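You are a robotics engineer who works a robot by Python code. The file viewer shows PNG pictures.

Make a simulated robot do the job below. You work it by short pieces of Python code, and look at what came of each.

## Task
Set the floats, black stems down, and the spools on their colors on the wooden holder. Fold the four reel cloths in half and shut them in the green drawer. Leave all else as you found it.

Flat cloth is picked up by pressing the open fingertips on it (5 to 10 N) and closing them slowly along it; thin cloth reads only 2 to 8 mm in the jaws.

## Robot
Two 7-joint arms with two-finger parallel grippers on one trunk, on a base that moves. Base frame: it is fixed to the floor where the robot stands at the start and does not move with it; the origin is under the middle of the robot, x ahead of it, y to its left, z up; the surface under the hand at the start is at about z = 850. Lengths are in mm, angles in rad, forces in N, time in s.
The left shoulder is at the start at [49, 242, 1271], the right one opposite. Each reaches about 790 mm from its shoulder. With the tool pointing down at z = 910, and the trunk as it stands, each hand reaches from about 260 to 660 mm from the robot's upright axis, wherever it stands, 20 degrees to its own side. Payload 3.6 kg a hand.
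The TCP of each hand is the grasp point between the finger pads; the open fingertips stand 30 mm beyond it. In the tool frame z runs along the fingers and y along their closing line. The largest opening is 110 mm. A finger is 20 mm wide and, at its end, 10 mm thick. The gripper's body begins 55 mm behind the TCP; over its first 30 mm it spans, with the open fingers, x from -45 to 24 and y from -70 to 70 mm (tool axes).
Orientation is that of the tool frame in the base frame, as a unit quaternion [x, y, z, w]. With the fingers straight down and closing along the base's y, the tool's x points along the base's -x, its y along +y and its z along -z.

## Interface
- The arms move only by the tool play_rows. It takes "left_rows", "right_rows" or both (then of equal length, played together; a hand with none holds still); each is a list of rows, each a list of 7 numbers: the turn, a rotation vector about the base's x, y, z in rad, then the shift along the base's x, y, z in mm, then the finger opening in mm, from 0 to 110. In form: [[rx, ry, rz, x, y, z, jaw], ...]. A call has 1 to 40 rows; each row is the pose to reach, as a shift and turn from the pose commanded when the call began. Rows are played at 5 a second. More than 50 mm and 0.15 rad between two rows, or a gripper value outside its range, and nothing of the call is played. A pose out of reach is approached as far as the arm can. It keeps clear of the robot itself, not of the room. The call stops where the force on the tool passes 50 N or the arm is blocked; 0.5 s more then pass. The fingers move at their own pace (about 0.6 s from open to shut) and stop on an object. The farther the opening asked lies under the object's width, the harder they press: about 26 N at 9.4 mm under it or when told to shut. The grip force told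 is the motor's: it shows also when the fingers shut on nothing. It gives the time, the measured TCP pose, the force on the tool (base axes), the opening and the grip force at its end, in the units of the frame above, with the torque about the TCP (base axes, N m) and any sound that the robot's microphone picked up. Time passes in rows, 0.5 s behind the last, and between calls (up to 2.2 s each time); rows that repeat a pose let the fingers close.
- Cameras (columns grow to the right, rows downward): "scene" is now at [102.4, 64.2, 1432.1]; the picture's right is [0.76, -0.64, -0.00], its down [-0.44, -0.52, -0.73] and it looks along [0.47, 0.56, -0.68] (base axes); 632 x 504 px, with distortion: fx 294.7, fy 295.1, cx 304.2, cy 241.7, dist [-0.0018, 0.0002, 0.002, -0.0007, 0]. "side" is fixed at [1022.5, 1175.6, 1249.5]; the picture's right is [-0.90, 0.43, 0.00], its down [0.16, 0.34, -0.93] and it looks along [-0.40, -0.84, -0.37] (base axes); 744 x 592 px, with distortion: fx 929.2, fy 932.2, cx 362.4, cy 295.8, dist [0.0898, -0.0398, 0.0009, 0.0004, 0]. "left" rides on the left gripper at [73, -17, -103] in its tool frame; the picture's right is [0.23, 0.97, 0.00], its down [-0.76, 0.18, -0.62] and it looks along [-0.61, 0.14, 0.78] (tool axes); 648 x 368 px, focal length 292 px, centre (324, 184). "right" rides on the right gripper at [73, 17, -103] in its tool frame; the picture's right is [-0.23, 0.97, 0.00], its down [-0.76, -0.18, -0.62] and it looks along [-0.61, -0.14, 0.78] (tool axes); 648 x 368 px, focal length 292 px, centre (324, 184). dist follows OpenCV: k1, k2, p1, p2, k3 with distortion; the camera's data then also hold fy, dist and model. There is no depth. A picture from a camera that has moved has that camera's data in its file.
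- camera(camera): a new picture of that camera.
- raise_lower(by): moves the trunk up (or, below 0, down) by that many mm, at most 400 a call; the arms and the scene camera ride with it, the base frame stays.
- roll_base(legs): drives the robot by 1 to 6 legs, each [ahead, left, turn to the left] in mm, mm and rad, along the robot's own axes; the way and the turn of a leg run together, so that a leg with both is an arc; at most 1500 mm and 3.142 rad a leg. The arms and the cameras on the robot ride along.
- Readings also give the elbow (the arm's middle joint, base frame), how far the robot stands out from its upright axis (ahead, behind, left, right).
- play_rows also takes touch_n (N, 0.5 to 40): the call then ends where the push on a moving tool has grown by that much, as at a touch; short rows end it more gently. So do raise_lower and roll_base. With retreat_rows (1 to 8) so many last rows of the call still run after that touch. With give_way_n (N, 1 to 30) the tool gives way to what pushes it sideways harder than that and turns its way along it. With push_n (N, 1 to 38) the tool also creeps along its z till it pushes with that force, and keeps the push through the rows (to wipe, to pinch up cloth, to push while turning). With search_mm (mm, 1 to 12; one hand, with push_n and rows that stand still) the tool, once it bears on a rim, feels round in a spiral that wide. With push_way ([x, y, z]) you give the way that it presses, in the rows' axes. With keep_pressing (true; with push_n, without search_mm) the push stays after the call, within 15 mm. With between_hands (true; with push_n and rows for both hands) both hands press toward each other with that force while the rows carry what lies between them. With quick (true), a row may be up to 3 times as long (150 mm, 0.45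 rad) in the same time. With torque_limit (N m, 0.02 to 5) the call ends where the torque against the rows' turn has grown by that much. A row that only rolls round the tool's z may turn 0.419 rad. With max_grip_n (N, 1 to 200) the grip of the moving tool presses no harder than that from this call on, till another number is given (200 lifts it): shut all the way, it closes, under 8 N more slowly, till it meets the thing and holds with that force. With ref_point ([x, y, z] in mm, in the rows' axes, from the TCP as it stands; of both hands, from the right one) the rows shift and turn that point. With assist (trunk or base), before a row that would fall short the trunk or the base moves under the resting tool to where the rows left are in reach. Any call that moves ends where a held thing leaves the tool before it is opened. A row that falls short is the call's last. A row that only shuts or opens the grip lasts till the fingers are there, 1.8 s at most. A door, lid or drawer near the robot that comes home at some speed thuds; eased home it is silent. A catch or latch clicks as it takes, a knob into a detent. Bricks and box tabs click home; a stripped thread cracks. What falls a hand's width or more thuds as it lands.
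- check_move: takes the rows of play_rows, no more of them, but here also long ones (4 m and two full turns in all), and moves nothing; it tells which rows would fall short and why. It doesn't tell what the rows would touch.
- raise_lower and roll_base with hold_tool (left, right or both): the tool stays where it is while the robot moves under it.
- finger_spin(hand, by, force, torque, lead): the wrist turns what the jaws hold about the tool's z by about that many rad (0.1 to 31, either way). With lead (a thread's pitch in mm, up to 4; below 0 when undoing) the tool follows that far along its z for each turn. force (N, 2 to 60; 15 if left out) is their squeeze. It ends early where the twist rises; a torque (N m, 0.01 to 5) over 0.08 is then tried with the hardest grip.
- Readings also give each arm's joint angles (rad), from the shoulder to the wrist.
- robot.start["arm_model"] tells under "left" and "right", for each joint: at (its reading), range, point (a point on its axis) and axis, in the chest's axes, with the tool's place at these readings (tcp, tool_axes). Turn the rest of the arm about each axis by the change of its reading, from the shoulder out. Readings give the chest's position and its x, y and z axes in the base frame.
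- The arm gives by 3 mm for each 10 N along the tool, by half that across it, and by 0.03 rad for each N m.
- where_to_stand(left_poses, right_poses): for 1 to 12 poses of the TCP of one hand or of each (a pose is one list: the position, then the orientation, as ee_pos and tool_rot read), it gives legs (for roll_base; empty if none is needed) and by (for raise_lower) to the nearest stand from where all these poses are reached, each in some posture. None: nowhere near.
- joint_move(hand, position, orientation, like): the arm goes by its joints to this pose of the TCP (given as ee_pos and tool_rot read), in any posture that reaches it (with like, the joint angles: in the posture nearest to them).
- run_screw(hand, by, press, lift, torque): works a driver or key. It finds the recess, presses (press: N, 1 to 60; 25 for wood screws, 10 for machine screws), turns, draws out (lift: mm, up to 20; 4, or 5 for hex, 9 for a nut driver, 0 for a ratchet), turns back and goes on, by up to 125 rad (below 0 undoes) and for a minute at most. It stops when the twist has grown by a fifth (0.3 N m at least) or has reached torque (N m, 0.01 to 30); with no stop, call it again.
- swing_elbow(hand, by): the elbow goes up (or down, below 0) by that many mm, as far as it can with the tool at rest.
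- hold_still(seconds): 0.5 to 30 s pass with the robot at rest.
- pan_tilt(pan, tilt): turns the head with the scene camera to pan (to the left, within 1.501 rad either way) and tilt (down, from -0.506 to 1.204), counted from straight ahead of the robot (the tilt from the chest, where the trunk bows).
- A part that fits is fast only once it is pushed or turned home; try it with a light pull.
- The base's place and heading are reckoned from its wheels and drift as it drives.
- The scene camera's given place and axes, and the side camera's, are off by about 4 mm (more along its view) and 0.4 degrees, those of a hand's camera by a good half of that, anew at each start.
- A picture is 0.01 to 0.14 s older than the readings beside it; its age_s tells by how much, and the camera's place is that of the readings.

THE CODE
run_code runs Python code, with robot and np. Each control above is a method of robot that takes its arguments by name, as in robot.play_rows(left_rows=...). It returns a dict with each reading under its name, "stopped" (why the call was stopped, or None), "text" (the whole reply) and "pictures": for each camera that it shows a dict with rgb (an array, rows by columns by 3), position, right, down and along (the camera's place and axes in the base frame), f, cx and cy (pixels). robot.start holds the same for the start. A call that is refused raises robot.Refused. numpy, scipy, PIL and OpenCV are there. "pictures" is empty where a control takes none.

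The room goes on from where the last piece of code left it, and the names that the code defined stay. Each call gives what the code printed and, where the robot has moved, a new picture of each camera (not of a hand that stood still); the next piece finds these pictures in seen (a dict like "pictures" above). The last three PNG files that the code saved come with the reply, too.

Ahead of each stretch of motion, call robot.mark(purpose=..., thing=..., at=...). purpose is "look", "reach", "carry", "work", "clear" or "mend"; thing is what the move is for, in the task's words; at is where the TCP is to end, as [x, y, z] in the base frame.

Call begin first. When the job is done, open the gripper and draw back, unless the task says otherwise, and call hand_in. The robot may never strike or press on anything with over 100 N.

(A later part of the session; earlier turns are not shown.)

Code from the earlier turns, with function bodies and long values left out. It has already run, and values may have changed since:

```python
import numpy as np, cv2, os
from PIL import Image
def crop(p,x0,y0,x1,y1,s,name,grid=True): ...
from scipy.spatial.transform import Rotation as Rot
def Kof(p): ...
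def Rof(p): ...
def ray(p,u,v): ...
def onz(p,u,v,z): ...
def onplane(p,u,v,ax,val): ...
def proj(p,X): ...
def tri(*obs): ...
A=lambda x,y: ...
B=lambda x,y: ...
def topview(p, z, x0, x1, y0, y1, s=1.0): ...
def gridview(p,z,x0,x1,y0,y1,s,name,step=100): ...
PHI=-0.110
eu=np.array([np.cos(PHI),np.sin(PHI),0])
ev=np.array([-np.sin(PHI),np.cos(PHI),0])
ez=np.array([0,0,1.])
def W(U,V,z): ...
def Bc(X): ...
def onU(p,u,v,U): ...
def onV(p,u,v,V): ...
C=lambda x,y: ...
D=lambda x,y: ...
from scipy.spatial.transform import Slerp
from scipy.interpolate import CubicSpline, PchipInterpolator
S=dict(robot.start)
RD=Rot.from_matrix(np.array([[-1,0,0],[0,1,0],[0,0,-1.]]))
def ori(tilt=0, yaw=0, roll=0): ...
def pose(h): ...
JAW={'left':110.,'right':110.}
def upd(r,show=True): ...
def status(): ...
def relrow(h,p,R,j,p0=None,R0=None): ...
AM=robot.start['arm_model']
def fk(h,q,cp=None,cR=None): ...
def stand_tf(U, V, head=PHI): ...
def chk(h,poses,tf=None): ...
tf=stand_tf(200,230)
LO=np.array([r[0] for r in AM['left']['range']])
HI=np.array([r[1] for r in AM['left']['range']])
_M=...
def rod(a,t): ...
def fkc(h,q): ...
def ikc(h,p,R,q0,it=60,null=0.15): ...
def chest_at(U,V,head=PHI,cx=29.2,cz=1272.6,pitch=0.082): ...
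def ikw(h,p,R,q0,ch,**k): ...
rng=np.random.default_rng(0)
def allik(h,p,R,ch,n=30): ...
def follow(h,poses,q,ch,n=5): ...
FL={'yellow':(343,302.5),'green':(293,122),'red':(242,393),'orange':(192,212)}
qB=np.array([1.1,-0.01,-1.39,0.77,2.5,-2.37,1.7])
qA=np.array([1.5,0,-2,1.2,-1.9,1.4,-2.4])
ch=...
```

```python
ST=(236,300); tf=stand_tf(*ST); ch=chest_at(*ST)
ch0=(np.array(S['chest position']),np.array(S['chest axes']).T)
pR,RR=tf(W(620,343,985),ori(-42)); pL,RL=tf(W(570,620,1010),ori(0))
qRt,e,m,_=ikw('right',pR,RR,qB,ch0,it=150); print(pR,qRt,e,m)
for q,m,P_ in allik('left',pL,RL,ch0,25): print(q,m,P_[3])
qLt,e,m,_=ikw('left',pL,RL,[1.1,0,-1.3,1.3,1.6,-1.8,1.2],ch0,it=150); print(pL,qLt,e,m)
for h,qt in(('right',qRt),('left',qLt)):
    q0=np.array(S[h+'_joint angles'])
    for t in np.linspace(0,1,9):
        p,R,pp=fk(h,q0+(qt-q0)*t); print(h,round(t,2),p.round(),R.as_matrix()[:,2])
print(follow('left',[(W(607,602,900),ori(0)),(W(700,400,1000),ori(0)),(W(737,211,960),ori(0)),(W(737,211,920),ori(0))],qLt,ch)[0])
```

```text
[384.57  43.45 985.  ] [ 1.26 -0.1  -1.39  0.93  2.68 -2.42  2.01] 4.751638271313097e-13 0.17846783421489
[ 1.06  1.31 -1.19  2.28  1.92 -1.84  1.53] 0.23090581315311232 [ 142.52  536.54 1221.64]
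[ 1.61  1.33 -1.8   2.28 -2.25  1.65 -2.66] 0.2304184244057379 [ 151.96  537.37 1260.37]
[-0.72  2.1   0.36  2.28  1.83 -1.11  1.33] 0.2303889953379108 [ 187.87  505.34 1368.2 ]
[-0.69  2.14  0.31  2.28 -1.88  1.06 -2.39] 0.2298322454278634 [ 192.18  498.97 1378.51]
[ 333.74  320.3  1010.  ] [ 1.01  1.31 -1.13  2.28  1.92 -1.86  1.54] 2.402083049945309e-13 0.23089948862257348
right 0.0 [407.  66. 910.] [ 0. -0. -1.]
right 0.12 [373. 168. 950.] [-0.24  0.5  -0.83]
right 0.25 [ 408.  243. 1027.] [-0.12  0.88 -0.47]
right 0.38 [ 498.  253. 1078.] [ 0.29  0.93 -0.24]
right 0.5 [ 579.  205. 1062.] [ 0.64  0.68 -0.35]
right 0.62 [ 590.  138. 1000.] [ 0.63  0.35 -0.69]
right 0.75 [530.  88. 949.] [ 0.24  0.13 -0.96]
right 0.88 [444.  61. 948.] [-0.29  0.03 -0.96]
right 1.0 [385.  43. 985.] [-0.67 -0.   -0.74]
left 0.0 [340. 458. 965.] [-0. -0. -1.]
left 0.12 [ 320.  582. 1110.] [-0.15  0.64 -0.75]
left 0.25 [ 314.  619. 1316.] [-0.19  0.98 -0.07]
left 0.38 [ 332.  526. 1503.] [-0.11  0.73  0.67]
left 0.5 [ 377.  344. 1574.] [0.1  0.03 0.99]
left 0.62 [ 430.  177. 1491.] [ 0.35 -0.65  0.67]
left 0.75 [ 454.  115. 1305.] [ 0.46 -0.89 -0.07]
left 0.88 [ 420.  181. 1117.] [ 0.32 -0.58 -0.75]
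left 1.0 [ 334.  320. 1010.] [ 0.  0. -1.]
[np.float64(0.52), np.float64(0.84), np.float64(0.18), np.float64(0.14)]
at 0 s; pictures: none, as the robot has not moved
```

```python
def rows_for(h,way,speed=200.,wspeed=0.62,nmin=2,p0R0=None,n=None,ease=True):
    """way: list of (p,R,jaw). Smooth path through them; returns absolute samples"""
    p0,R0=p0R0 or pose(h)
    P=np.array([p0]+[w[0] for w in way]); Rs=Rot.concatenate([R0]+[w[1] for w in way]); J=np.array([JAW[h]]+[w[2] for w in way],float)
    d=[max(np.linalg.norm(P[i+1]-P[i])/speed,(Rs[i+1]*Rs[i].inv()).magnitude()/wspeed,0.02) for i in range(len(way))]
    T=np.r_[0,np.cumsum(d)]
    cs=PchipInterpolator(T,np.array([Bc(x) for x in P])) if len(way)>1 else None
    sl=Slerp(T,Rs)
    N=n or max(nmin,int(np.ceil(T[-1]*5))+(1 if ease else 0))
    while True:
        s=np.arange(1,N+1)/N
        if ease and N>=4:
            a=min(0.3,1.5/N); vmax=1/(1-a)
            s=np.where(s<a,vmax*s*s/(2*a),np.where(s>1-a,1-vmax*(1-s)**2/(2*a),vmax*(s-a/2)))
        t=np.clip(s*T[-1],0,T[-1])
        pp=np.array([W(*x) for x in cs(t)]) if cs is not None else P[0]+np.outer(s,P[1]-P[0])
        rr=sl(t); jj=np.interp(t,T,J)
        al=np.vstack([p0,pp]); ar=Rot.concatenate([R0,rr])
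        if n or (np.linalg.norm(np.diff(al,axis=0),axis=1).max()<48 and (ar[1:]*ar[:-1].inv()).magnitude().max()<0.145): break
        N+=1
    return [relrow(h,pp[i],rr[i],jj[i],p0,R0) for i in range(N)]
LAST={}
def play(left=None,right=None,speed=200.,wspeed=0.62,hold=0,check=True,dry=False,ease=True,show=True,**kw):
    ways={h:w for h,w in(('left',left),('right',right)) if w}
    rw={h:rows_for(h,w,speed,wspeed,ease=ease) for h,w in ways.items()}
    N=max(len(r) for r in rw.values())
    rw={h:(r if len(r)==N else rows_for(h,ways[h],speed,wspeed,n=N,ease=ease)) for h,r in rw.items()}
    rw={h+'_rows':r+[r[-1]]*hold for h,r in rw.items()}
    if check or dry:
        t=robot.check_move(**rw)['text']
        if dry or 'every row is in reach' not in t or 'short' in t:
            print(N,'rows; check:',t)
            if dry or check=='strict' or check is True: return None
    r=robot.play_rows(**rw,**kw)
    for h,w in ways.items(): JAW[h]=w[-1][2]
    LAST.clear();LAST.update(r); return upd(r,show)
def mark(purpose,thing,at): robot.mark(purpose=purpose,thing=thing,at=[float(x) for x in at])
def jmove(h,p,R,like=None):
    kw={} if like is None else {'like':[float(x) for x in like]}
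    return upd(robot.joint_move(hand=h,position=[float(x) for x in p],orientation=[float(x) for x in R.as_quat()],**kw))
pR,RR=tf(W(630,343,990),ori(-42))
mark('reach','yellow float',pR)
p,R=pose('right')
play(right=[(p+np.array([0,0,85]),R,60)])
qRt,e,m,_=ikw('right',pR,RR,qB,ch0,it=150)
try:
    r=jmove('right',pR,RR,qRt); print(r['text'])
except robot.Refused as ex: print('refused',ex)
```

```text
t 1.2 stopped None
  left UVz [288.24 492.82 964.2 ] F [ 0.1 -0.3 -0.1] gap 110.0 grip 0.1 elb [ 252.15  222.02 1060.1 ] q [0.86, -0.24, 1.15, 1.97, 1.2, 2.6, 0.67]
  right UVz [398.44 110.81 994.7 ] F [ 0.   0.  -0.1] gap 59.6 grip 0.1 elb [ 380.11 -162.25 1280.  ] q [1.71, -0.04, -1.92, 1.5, -1.9, 1.45, -2.05]
t 6.8 stopped None
  left UVz [288.3  492.32 964.8 ] F [ 0.4 -0.6  0.1] gap 110.0 grip 0.1 elb [ 253.16  221.13 1060.1 ] q [0.87, -0.24, 1.15, 1.97, 1.19, 2.6, 0.67]
  right UVz [388.43  86.67 989.2 ] F [-0.1 -0.5 -0.7] gap 59.6 grip 0.0 elb [ 356.28 -137.82 1169.1 ] q [1.3, -0.12, -1.44, 0.86, 2.73, -2.41, 1.95]
time_s: 6.8
left_ee_pos: [340.6, 457.7, 964.8]
left_tool_rot: [-0.003, 1.0, -0.001, -0.001]
left_contact_force: [0.4, -0.6, 0.1]
left_torque: [0.08, 0.05, 0.0]
left_finger_gap: 110.0
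left_grip_force: 0.1
left_joint angles: [0.866, -0.244, 1.15, 1.974, 1.189, 2.597, 0.667]
left_elbow: [275.9, 192.0, 1060.1]
right_ee_pos: [395.6, 43.5, 989.2]
right_tool_rot: [-0.002, 0.933, 0.0, -0.359]
right_contact_force: [-0.1, -0.5, -0.7]
right_torque: [0.06, 0.05, -0.05]
right_finger_gap: 59.6
right_grip_force: 0.0
right_joint angles: [1.302, -0.119, -1.435, 0.857, 2.728, -2.409, 1.951]
right_elbow: [339.0, -176.1, 1169.1]
trunk travel left (down, up): [-386.0, 377.0]
robot x, y, heading: [0.7, -0.7, 0.003]
stands out: [580.0, 270.0, 530.0, 300.0]
chest position: [30.4, 0.1, 1271.8]
chest axes: [[0.9966, -0.0001, -0.0825], [0.0001, 1.0, -0.0002], [0.0825, 0.0002, 0.9966]]
head pan, tilt: [0.871, 0.754]
at 7 s; pictures: scene, right, side
```

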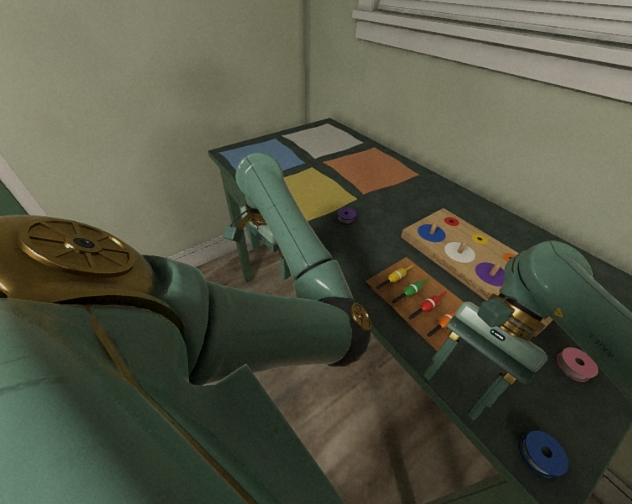

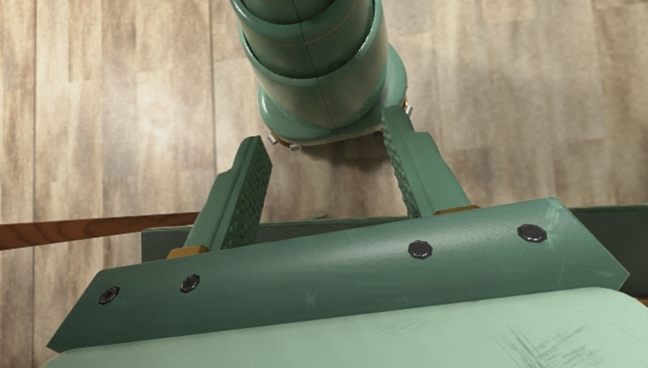

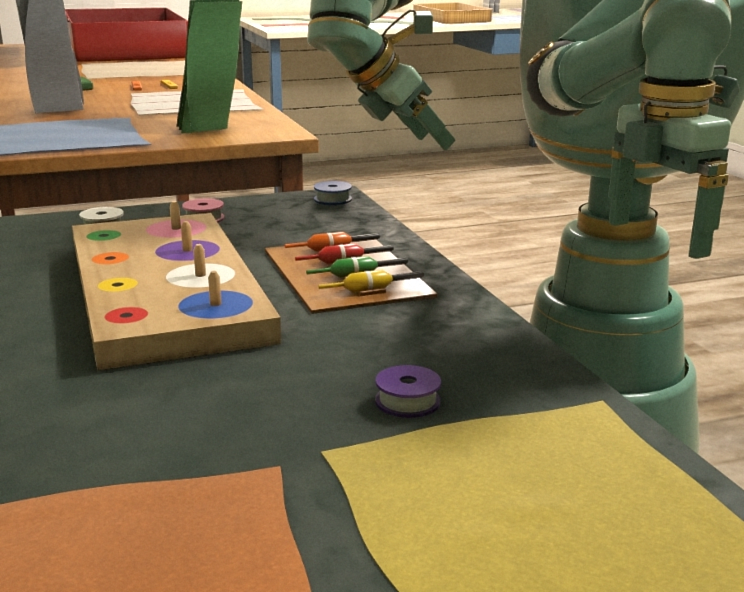

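```python
P1=dict(seen)
pL,RL=tf(W(580,630,1020),ori(0))
qLt,e,m,_=ikw('left',pL,RL,[1.1,0,-1.3,1.3,1.6,-1.8,1.2],ch0,it=150); print(pL,qLt,e,m)
mark('reach','purple spool',pL)
try:
    r=jmove('left',pL,RL,qLt)
except robot.Refused as ex: print('refused',ex)
```

```text
[ 343.71  330.33 1020.  ] [ 1.04  1.32 -1.12  2.24  1.97 -1.88  1.5 ] 1.0689910758274013e-13 0.2693661649066401
t 14.2 stopped None
  left UVz [ 305.34  366.23 1020.  ] F [0.5 0.  0. ] gap 110.0 grip 0.2 elb [  81.2   549.23 1221.9 ] q [1.04, 1.32, -1.11, 2.25, 1.97, -1.88, 1.5]
  right UVz [387.5   86.96 989.6 ] F [-0.1 -0.3 -0.6] gap 59.6 grip 0.1 elb [ 356.37 -138.62 1169.  ] q [1.3, -0.12, -1.44, 0.86, 2.73, -2.41, 1.96]
at 14 s; pictures: scene, left, side
```

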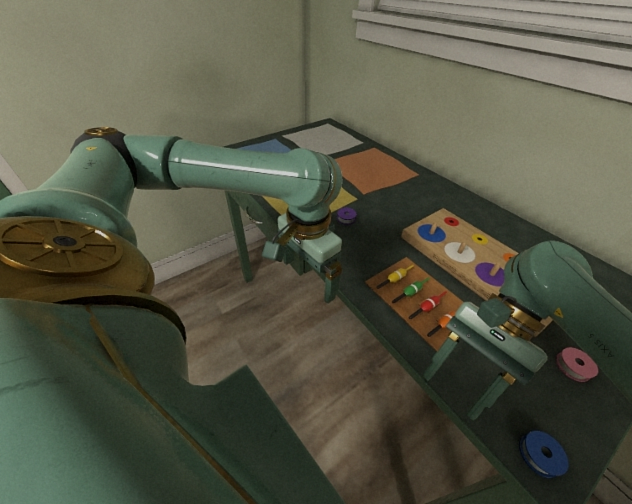

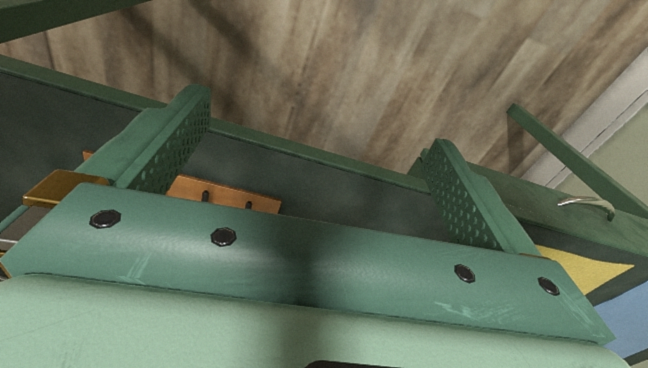

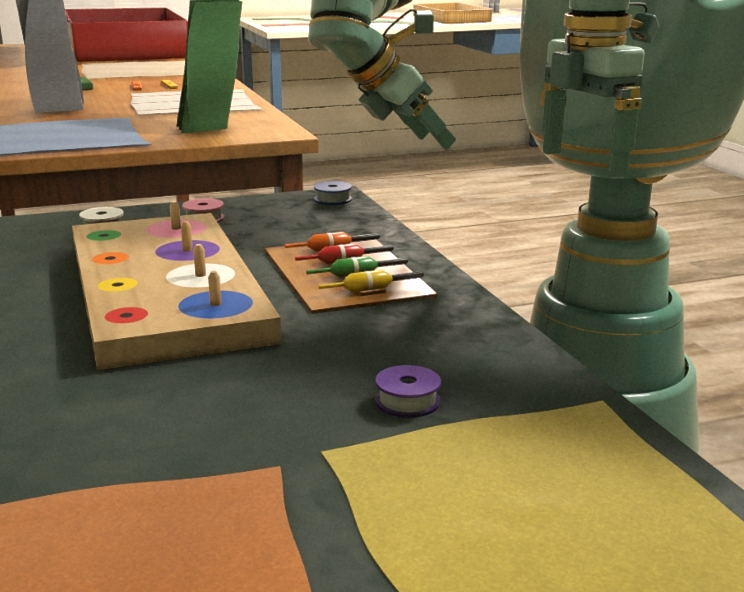

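```python
P2=dict(seen)
def leg_to(U,V,head=PHI):
    x,y,th=S['robot x, y, heading']; d=W(U,V,0)[:2]-[x,y]; c,s=np.cos(th),np.sin(th); d=np.array([c*d[0]+s*d[1],-s*d[0]+c*d[1]]); a=head-th
    if abs(a)>1e-4:
        Vm=np.array([[np.sin(a),-(1-np.cos(a))],[1-np.cos(a),np.sin(a)]])/a; d=np.linalg.solve(Vm,d)
    return [float(d[0]),float(d[1]),float(a)]
mark('reach','yellow float',W(630,343,990))
lg=leg_to(*ST); print(lg)
r=upd(robot.roll_base(legs=[lg])); print(S['robot x, y, heading'],Bc(list(S['robot x, y, heading'][:2])+[0]))
mark('look','floats and holder',pose('right')[0])
r=upd(robot.pan_tilt(pan=0.0,tilt=0.85),False); print(S['chest position'],S['chest axes'],S['stands out'])
```

```text
[251.96200032727882, 287.00862546899333, -0.113]
t 17.8 stopped None
  left UVz [ 578.51  633.84 1019.8 ] F [ 0.  -0.1  0.3] gap 110.0 grip 0.1 elb [ 375.14  839.25 1222.  ] q [1.04, 1.32, -1.11, 2.24, 1.97, -1.88, 1.5]
  right UVz [630.96 347.57 989.8 ] F [-0.3 -0.6 -0.7] gap 59.6 grip 0.1 elb [ 576.54  127.06 1169.2 ] q [1.3, -0.12, -1.44, 0.86, 2.73, -2.41, 1.95]
[266.7, 273.8, -0.105] [235.03 301.42   0.  ]
[298.4, 270.8, 1272.1] [[0.9912, -0.1036, -0.0823], [0.1039, 0.9946, -0.0002], [0.0819, -0.0083, 0.9966]] [580.0, 320.0, 610.0, 300.0]
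at 19 s; pictures: scene, right, left, side
```

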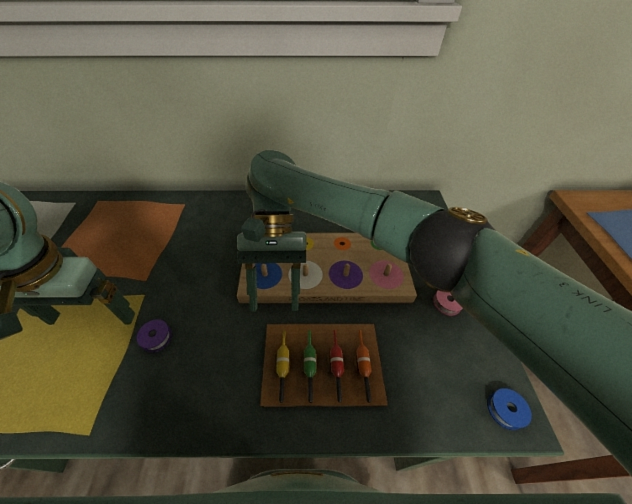

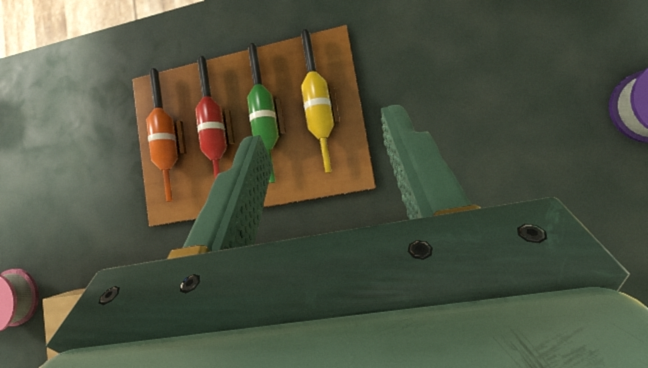

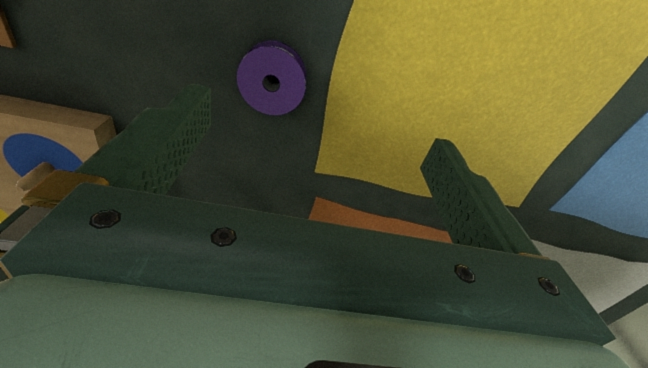

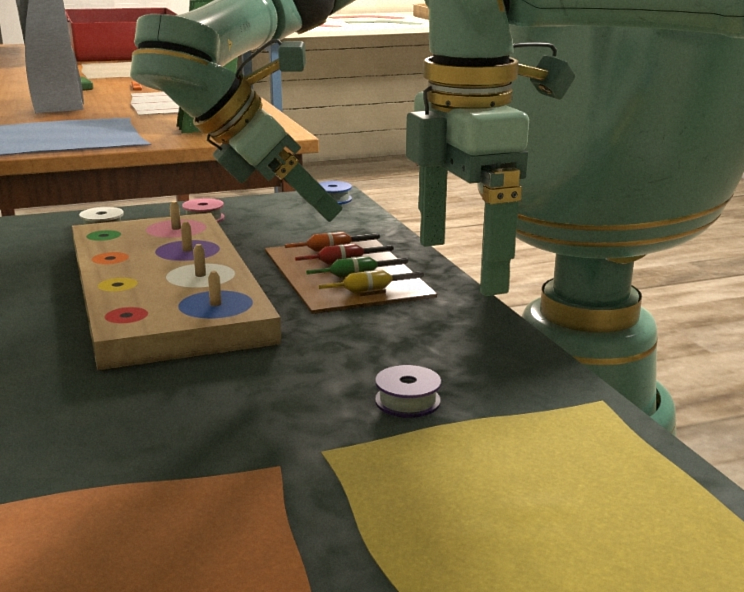

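```python
P3=dict(seen); S3=dict(S)
def bview(p,z,U0,U1,V0,V1,s,name=None,step=50,pts=()):
    # rectified view in bench axes: up=+U, left=+V
    us=U1-(np.arange(int((U1-U0)*s))+.5)/s; vs=V1-(np.arange(int((V1-V0)*s))+.5)/s
    Vv,Uu=np.meshgrid(vs,us); Pw=Uu.reshape(-1,1)*eu+Vv.reshape(-1,1)*ev+z*ez
    K,d=Kof(p); c=(Rof(p)@(Pw-np.array(p['position'])).T).T
    bad=c[:,2]<10; c[bad,2]=10
    x=c[:,0]/c[:,2];y=c[:,1]/c[:,2];r2=x*x+y*y; bad|=r2>3
    f=1+d[0]*r2+d[1]*r2*r2+d[4]*r2**3
    xd=x*f+2*d[2]*x*y+d[3]*(r2+2*x*x); yd=y*f+d[2]*(r2+2*y*y)+2*d[3]*x*y
    u=K[0,0]*xd+K[0,2]; v=K[1,1]*yd+K[1,2]; u[bad]=-5
    im=cv2.remap(np.asarray(p['rgb']).astype(np.uint8),u.reshape(Uu.shape).astype(np.float32),v.reshape(Uu.shape).astype(np.float32),cv2.INTER_CUBIC)
    if name:
        g=im.copy()
        for U in range(int(np.ceil(U0/step))*step,int(U1)+1,step):
            r=min(int(round((U1-U)*s)),g.shape[0]-1); g[r,::5]=(255,255,0); cv2.putText(g,str(U),(2,r-2),0,.4,(255,255,255))
        for V in range(int(np.ceil(V0/step))*step,int(V1)+1,step):
            c=min(int(round((V1-V)*s)),g.shape[1]-1); g[::5,c]=(255,255,0); cv2.putText(g,str(V),(c+2,12),0,.4,(255,255,255))
        for U,V in pts: cv2.drawMarker(g,(int(round((V1-V)*s)),int(round((U1-U)*s))),(255,0,255),cv2.MARKER_CROSS,10,1)
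        Image.fromarray(g).save(name)
    return im
def overlay(p,box,s,name,pts=(),lines=(),gain=1.0):
    x0,y0,x1,y1=box
    im=np.array(Image.fromarray(np.clip(np.asarray(p['rgb'])*float(gain),0,255).astype(np.uint8)).crop(box).resize((int((x1-x0)*s),int((y1-y0)*s)),Image.BICUBIC))
    f=lambda X:tuple(int(round(t)) for t in (proj(p,X)-[x0,y0]+.5)*s-.5)
    for X in pts: cv2.drawMarker(im,f(X),(255,0,255),cv2.MARKER_CROSS,12,1)
    for L in lines:
        for a,b in zip(L[:-1],L[1:]): cv2.line(im,f(a),f(b),(0,255,255),1)
    Image.fromarray(im).save(name)
def fingers(h,St=None):
    St=St or S; p=np.array(St[h+'_ee_pos']);R=Rot.from_quat(St[h+'_tool_rot']);g=St[h+'_finger_gap']/2
    L=[]
    for sg in(1,-1):
        L.append([p+R.apply(x) for x in[(10,sg*g,-20),(10,sg*g,30),(-10,sg*g,30),(-10,sg*g,-20)]])
        L.append([p+R.apply(x) for x in[(10,sg*g,30),(10,sg*(g+10),30),(10,sg*(g+10),10)]])
    return L
bview(P3['right'],869,460,660,150,400,4,'a.png')
bview(P3['scene'],869,440,880,-100,450,2,'b.png')
overlay(P3['right'],(120,0,480,260),3,'c.png',lines=fingers('right'))
```

```text
at 19 s; pictures: a.png, b.png, c.png
```

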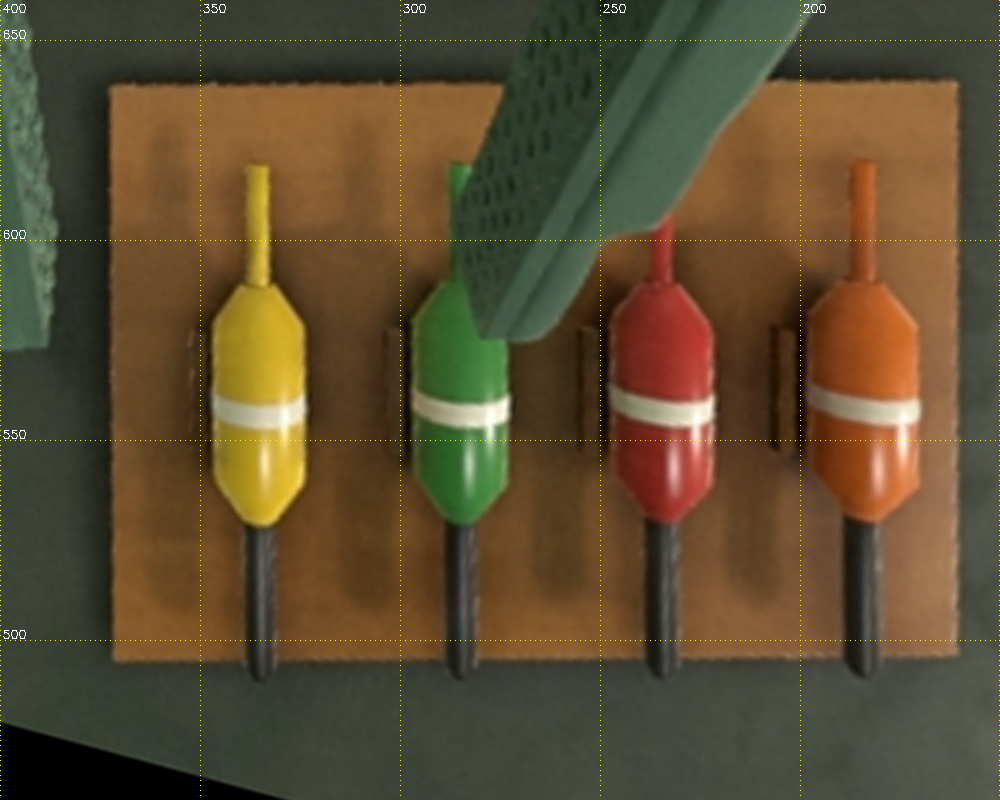

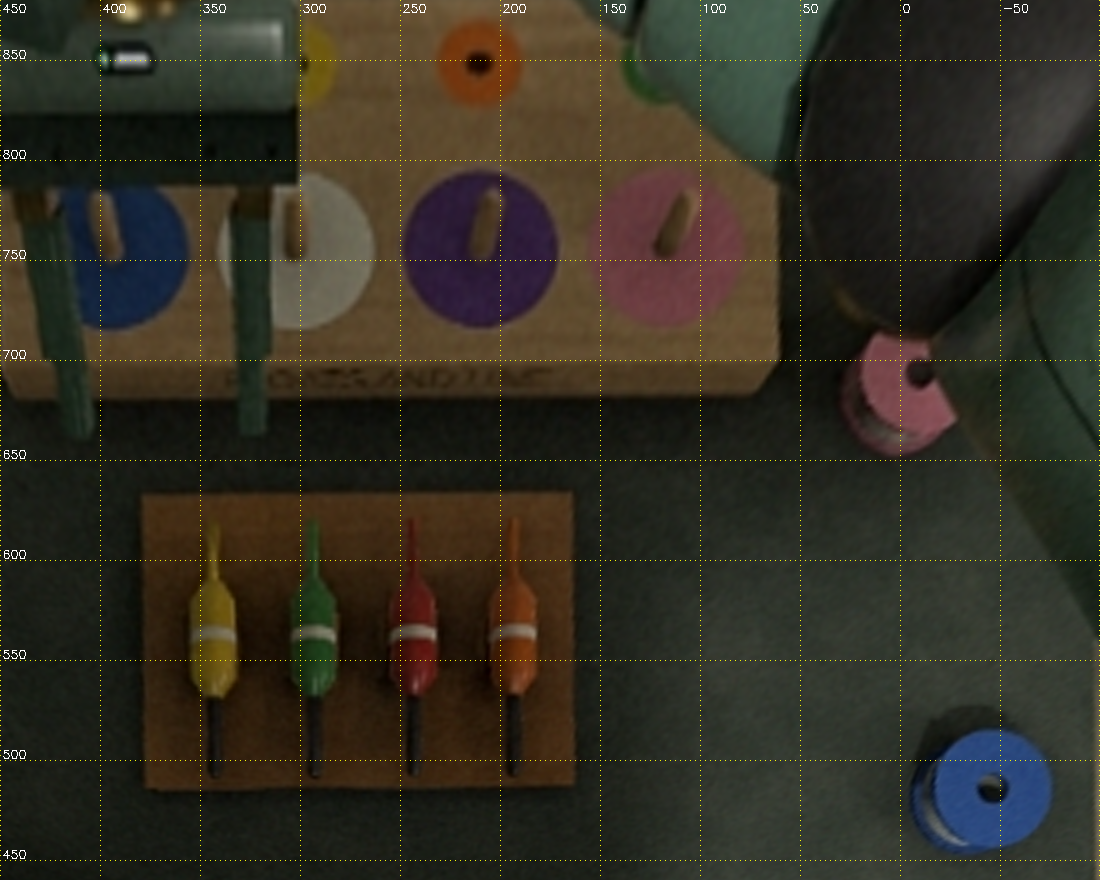

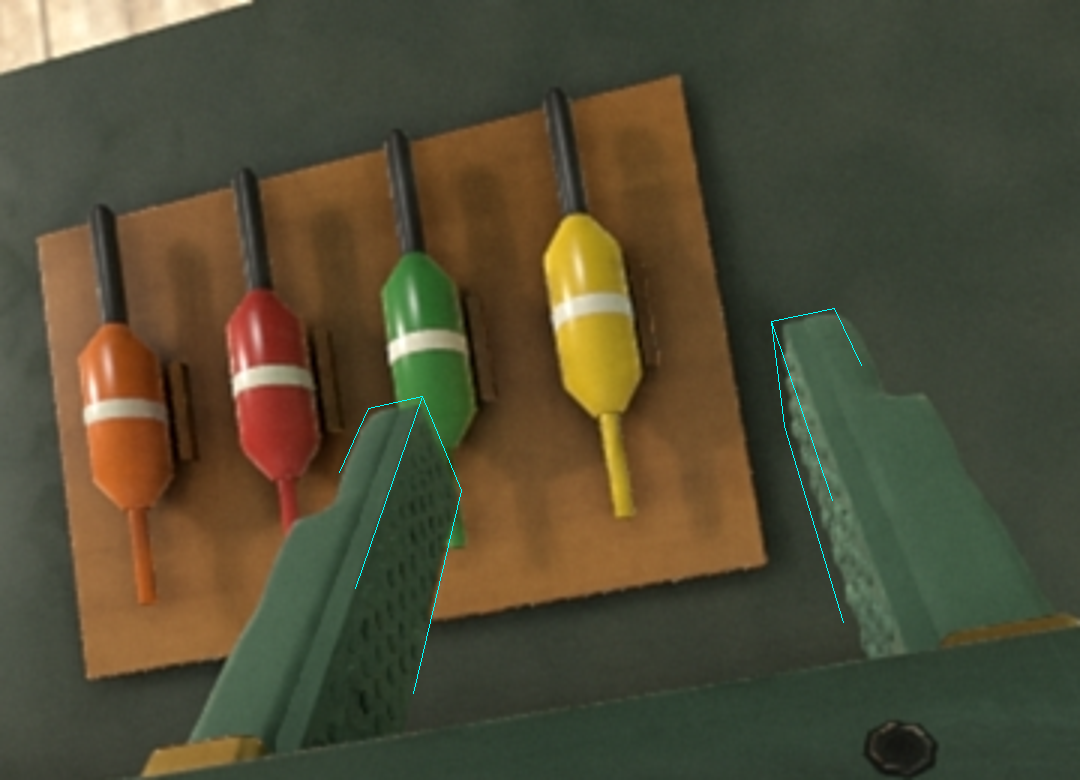

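```python
TP=-42
mark('reach','yellow float',W(571.5,335,892))
play(right=[(W(580,336,950),ori(TP),44),(W(571.5,335,918),ori(TP),36)],speed=150)
def snap(*cams):
    return {c:robot.camera(camera=c)['pictures'][c] for c in cams}
pc=snap('right','side')
overlay(pc['right'],(200,40,460,240),4,'a.png',lines=fingers('right')+[[W(489.5,335,869.5),W(619,335,869.5)]])
bview(pc['right'],869.5,470,640,260,390,5,'b.png',step=10)
overlay(pc['side'],(260,190,450,320),5,'c.png',lines=fingers('right'))
```

```text
t 20.9 stopped None
  left UVz [ 578.92  633.78 1019.6 ] F [ 0.  -0.2  0.2] gap 110.0 grip 0.0 elb [ 375.14  839.25 1222.  ] q [1.04, 1.32, -1.11, 2.24, 1.97, -1.88, 1.5]
  right UVz [571.35 335.25 918.2 ] F [-0.1 -0.3 -0.7] gap 35.8 grip 0.1 elb [ 555.56   88.32 1110.9 ] q [1.1, 0.01, -1.44, 1.14, 2.46, -2.19, 1.93]
at 21 s; pictures: scene, right, side, a.png, b.png, c.png
```

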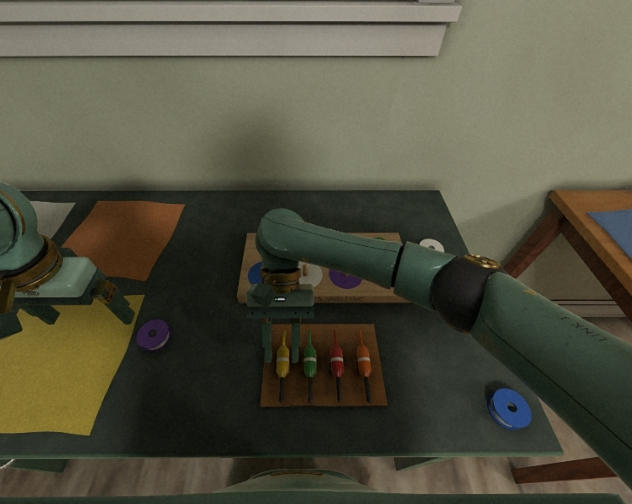

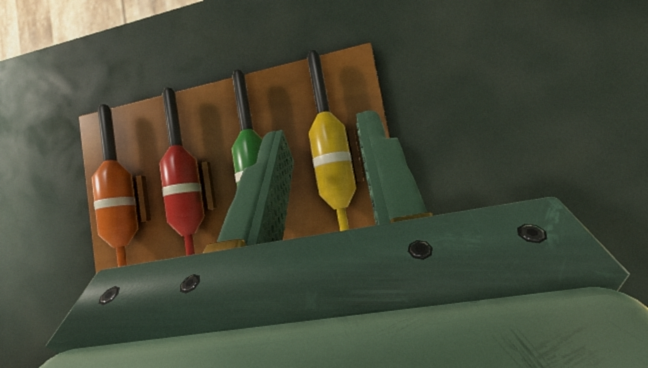

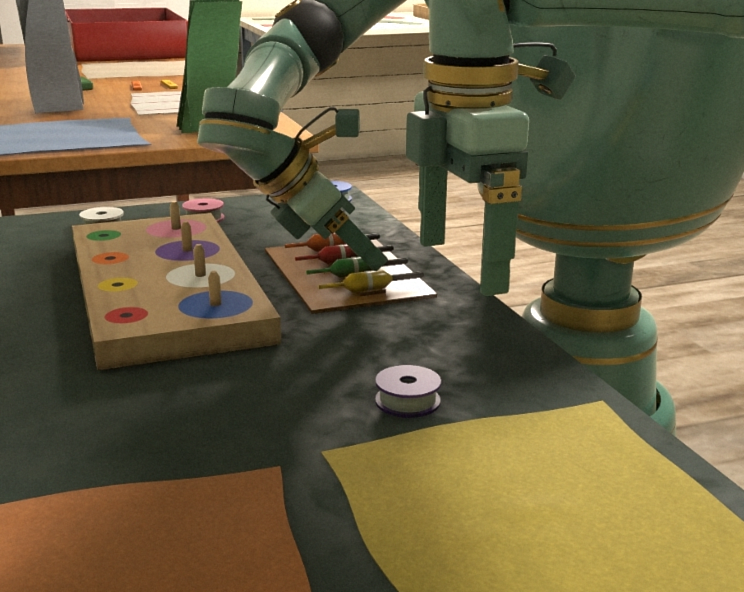

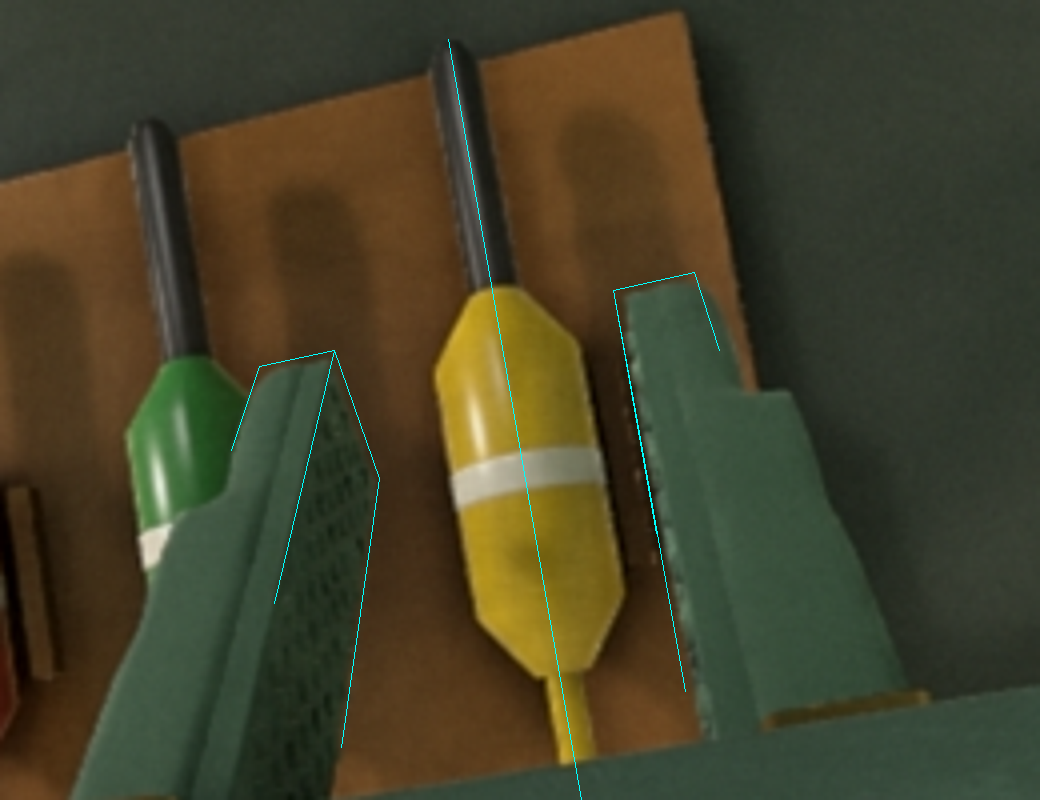

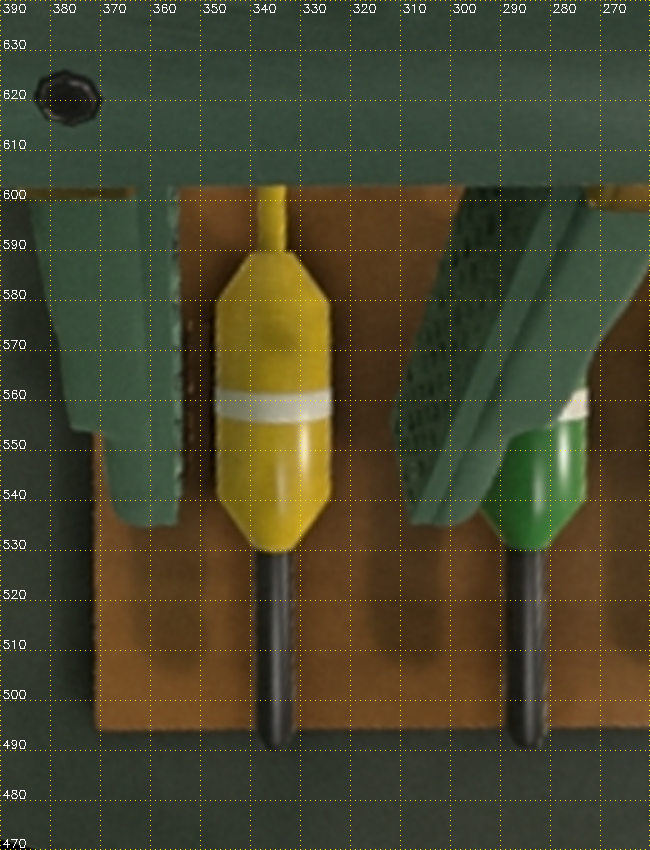

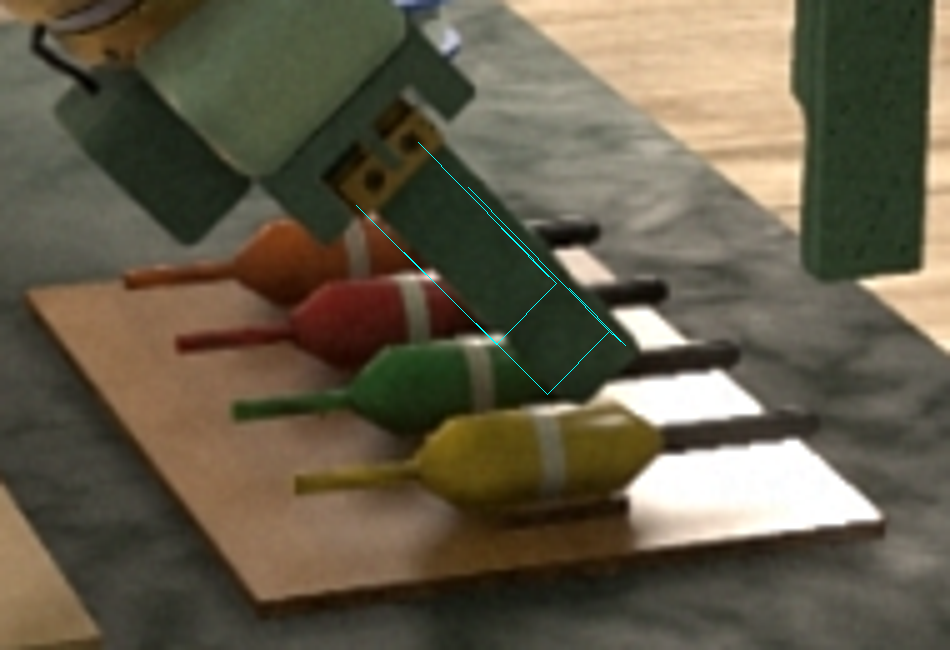

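```python
play(right=[(W(572.5,335,892),ori(TP),35)],speed=60,touch_n=4,ease=False)
if not S['stopped']:
    p,R=pose('right'); 
    r=upd(robot.play_rows(right_rows=[[0,0,0,0,0,0,15]])); JAW['right']=15
pc=snap('right','side')
overlay(pc['right'],(200,20,460,240),4,'a.png',lines=fingers('right')+[[W(489.5,335,869.5),W(619,335,869.5)]])
overlay(pc['side'],(260,190,450,320),5,'c.png')
```

```text
t 22.3 stopped None
  left UVz [ 578.92  633.78 1019.5 ] F [ 0.  -0.2  0.2] gap 110.0 grip 0.1 elb [ 375.14  839.25 1222.  ] q [1.04, 1.32, -1.11, 2.24, 1.97, -1.88, 1.5]
  right UVz [572.51 334.77 891.4 ] F [ 0.  -0.7 -0.3] gap 35.8 grip 0.0 elb [ 544.61   97.27 1096.1 ] q [1.04, -0.02, -1.41, 1.05, 2.38, -2.2, 1.87]
t 23.0 stopped None
  left UVz [ 578.93  633.68 1019.6 ] F [ 0.  -0.3  0.2] gap 110.0 grip 0.1 elb [ 375.14  839.25 1222.  ] q [1.04, 1.32, -1.11, 2.24, 1.97, -1.88, 1.5]
  right UVz [572.44 334.46 892.  ] F [ 0.3 -0.5 -0.3] gap 21.0 grip 15.8 elb [ 544.61   97.27 1096.1 ] q [1.04, -0.02, -1.41, 1.05, 2.38, -2.2, 1.87]
at 23 s; pictures: scene, right, side, a.png, c.png
```

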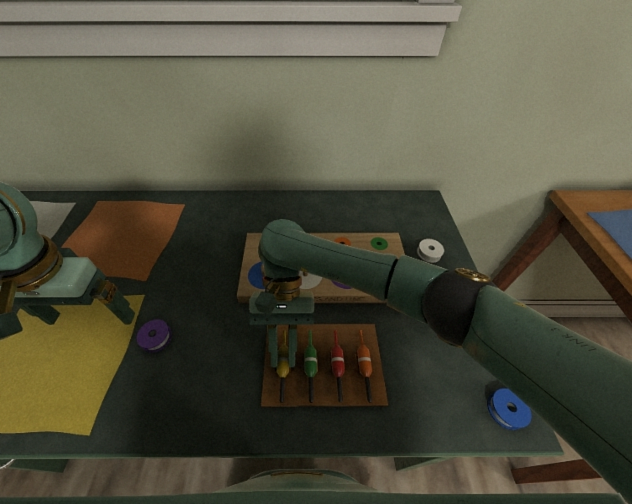

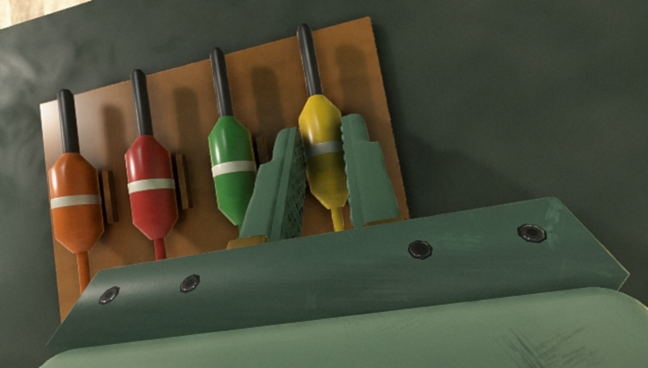

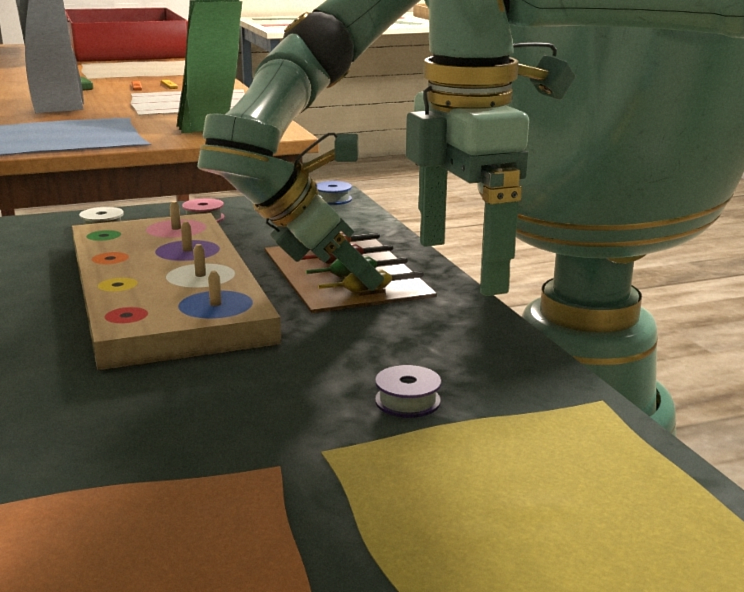

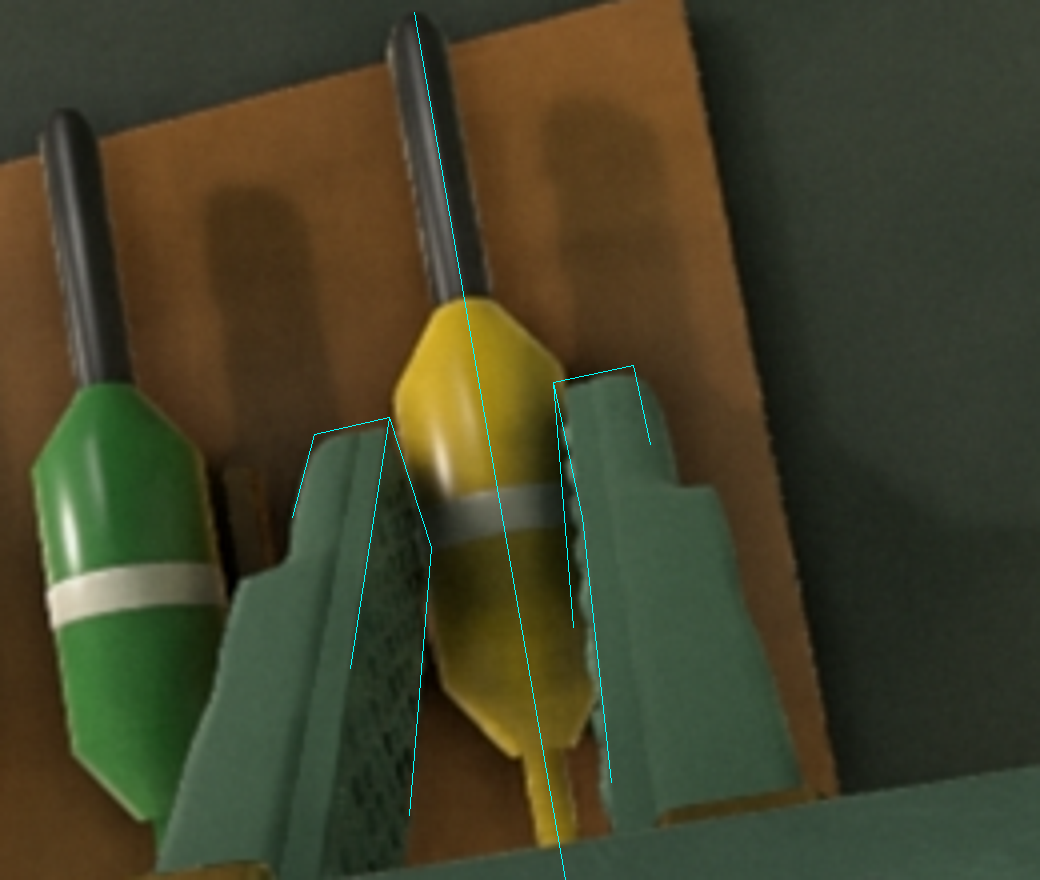

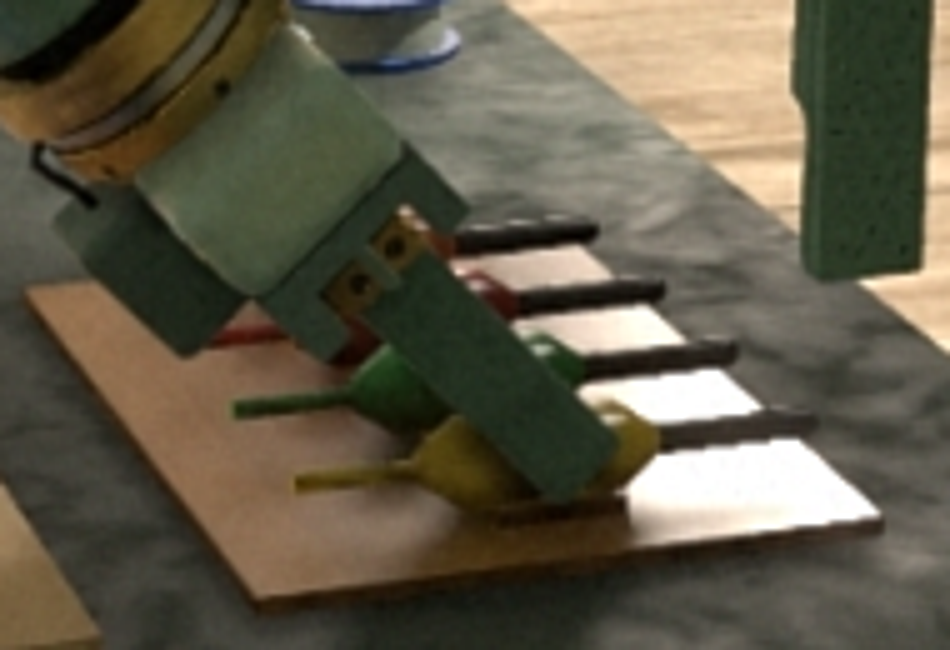

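```python
p,R=pose('right')
tip_t=R.inv().apply(W(489.5,334.8,869.5)-p); ax_t=R.inv().apply(eu); print(tip_t,ax_t)
def tcp_for(tipW,R,tt=None): return tipW-R.apply(tip_t if tt is None else tt)
def carry_way(U,V,ztip,j,TPl=48):
    p,R=pose('right'); b=Bc(p); Rp=ori(TPl); e=Bc(tcp_for(W(U,V,ztip),Rp))
    return [(W(b[0]+2,b[1],b[2]+42),ori(TP+2),j),(W(b[0]+70,b[1]*.7+e[1]*.3,1005),ori(TP+35),j),(W(e[0]-55,b[1]*.1+e[1]*.9,1030),ori(TPl-12),j),(W(e[0],e[1],e[2]+25),Rp,j),(W(*e),Rp,j)]
def trace(h,way,pts_t,**k):
    p0,R0=pose(h)
    for r in rows_for(h,way,**k):
        R=Rot.from_rotvec(r[:3])*R0;p=p0+r[3:6]; print([Bc(p+R.apply(x)).round().tolist() for x in pts_t])
w=carry_way(832.5,294.5,899,15)
trace('right',w,[(0,0,0),tip_t,(90,17,-95)])
mark('carry','yellow float',w[-1][0])
play(right=w)
pc=snap('right','side')
p,R=pose('right'); T=p+R.apply(tip_t)
overlay(pc['right'],(200,0,460,200),4,'a.png',pts=[W(832.5,294.5,885)],lines=[[T,T+R.apply(ax_t)*130]])
overlay(pc['side'],(60,170,200,320),6,'c.png',pts=[W(832.5,294.5,885)],lines=[[T,T+R.apply(ax_t)*130]])
```

```text
[46.55  0.35 72.24] [-0.74 -0.   -0.67]
[[573.0, 334.0, 907.0], [490.0, 335.0, 883.0], [568.0, 351.0, 1037.0]]
[[575.0, 334.0, 938.0], [493.0, 335.0, 911.0], [565.0, 351.0, 1068.0]]
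[[583.0, 333.0, 959.0], [505.0, 334.0, 922.0], [557.0, 350.0, 1087.0]]
[[597.0, 331.0, 976.0], [524.0, 331.0, 931.0], [556.0, 348.0, 1101.0]]
[[614.0, 328.0, 990.0], [547.0, 328.0, 936.0], [558.0, 345.0, 1108.0]]
[[632.0, 324.0, 1000.0], [572.0, 325.0, 939.0], [562.0, 341.0, 1111.0]]
[[648.0, 321.0, 1007.0], [596.0, 322.0, 939.0], [566.0, 338.0, 1109.0]]
[[664.0, 317.0, 1014.0], [621.0, 318.0, 939.0], [570.0, 334.0, 1105.0]]
[[680.0, 313.0, 1019.0], [646.0, 314.0, 940.0], [576.0, 330.0, 1098.0]]
[[697.0, 309.0, 1024.0], [672.0, 309.0, 941.0], [584.0, 326.0, 1090.0]]
[[715.0, 305.0, 1027.0], [700.0, 305.0, 942.0], [595.0, 322.0, 1079.0]]
[[735.0, 301.0, 1029.0], [731.0, 301.0, 944.0], [610.0, 318.0, 1067.0]]
[[759.0, 298.0, 1030.0], [765.0, 298.0, 944.0], [630.0, 315.0, 1052.0]]
[[798.0, 295.0, 1019.0], [814.0, 295.0, 935.0], [667.0, 312.0, 1025.0]]
[[810.0, 294.0, 997.0], [832.0, 294.0, 914.0], [679.0, 311.0, 994.0]]
[[810.0, 294.0, 982.0], [832.0, 294.0, 899.0], [679.0, 311.0, 979.0]]
t 26.5 stopped None
  left UVz [ 579.03  633.7  1019.6 ] F [-0.1  0.2  0.2] gap 110.0 grip 0.1 elb [ 375.23  839.27 1221.2 ] q [1.04, 1.32, -1.11, 2.25, 1.98, -1.89, 1.5]
  right UVz [810.79 294.29 981.6 ] F [-0.6  0.1  0. ] gap 21.0 grip 16.0 elb [ 566.75   24.36 1131.2 ] q [1.18, 0.21, -1.48, 1.52, 0.77, -1.61, 1.89]
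at 27 s; pictures: scene, right, side, a.png, c.png
```

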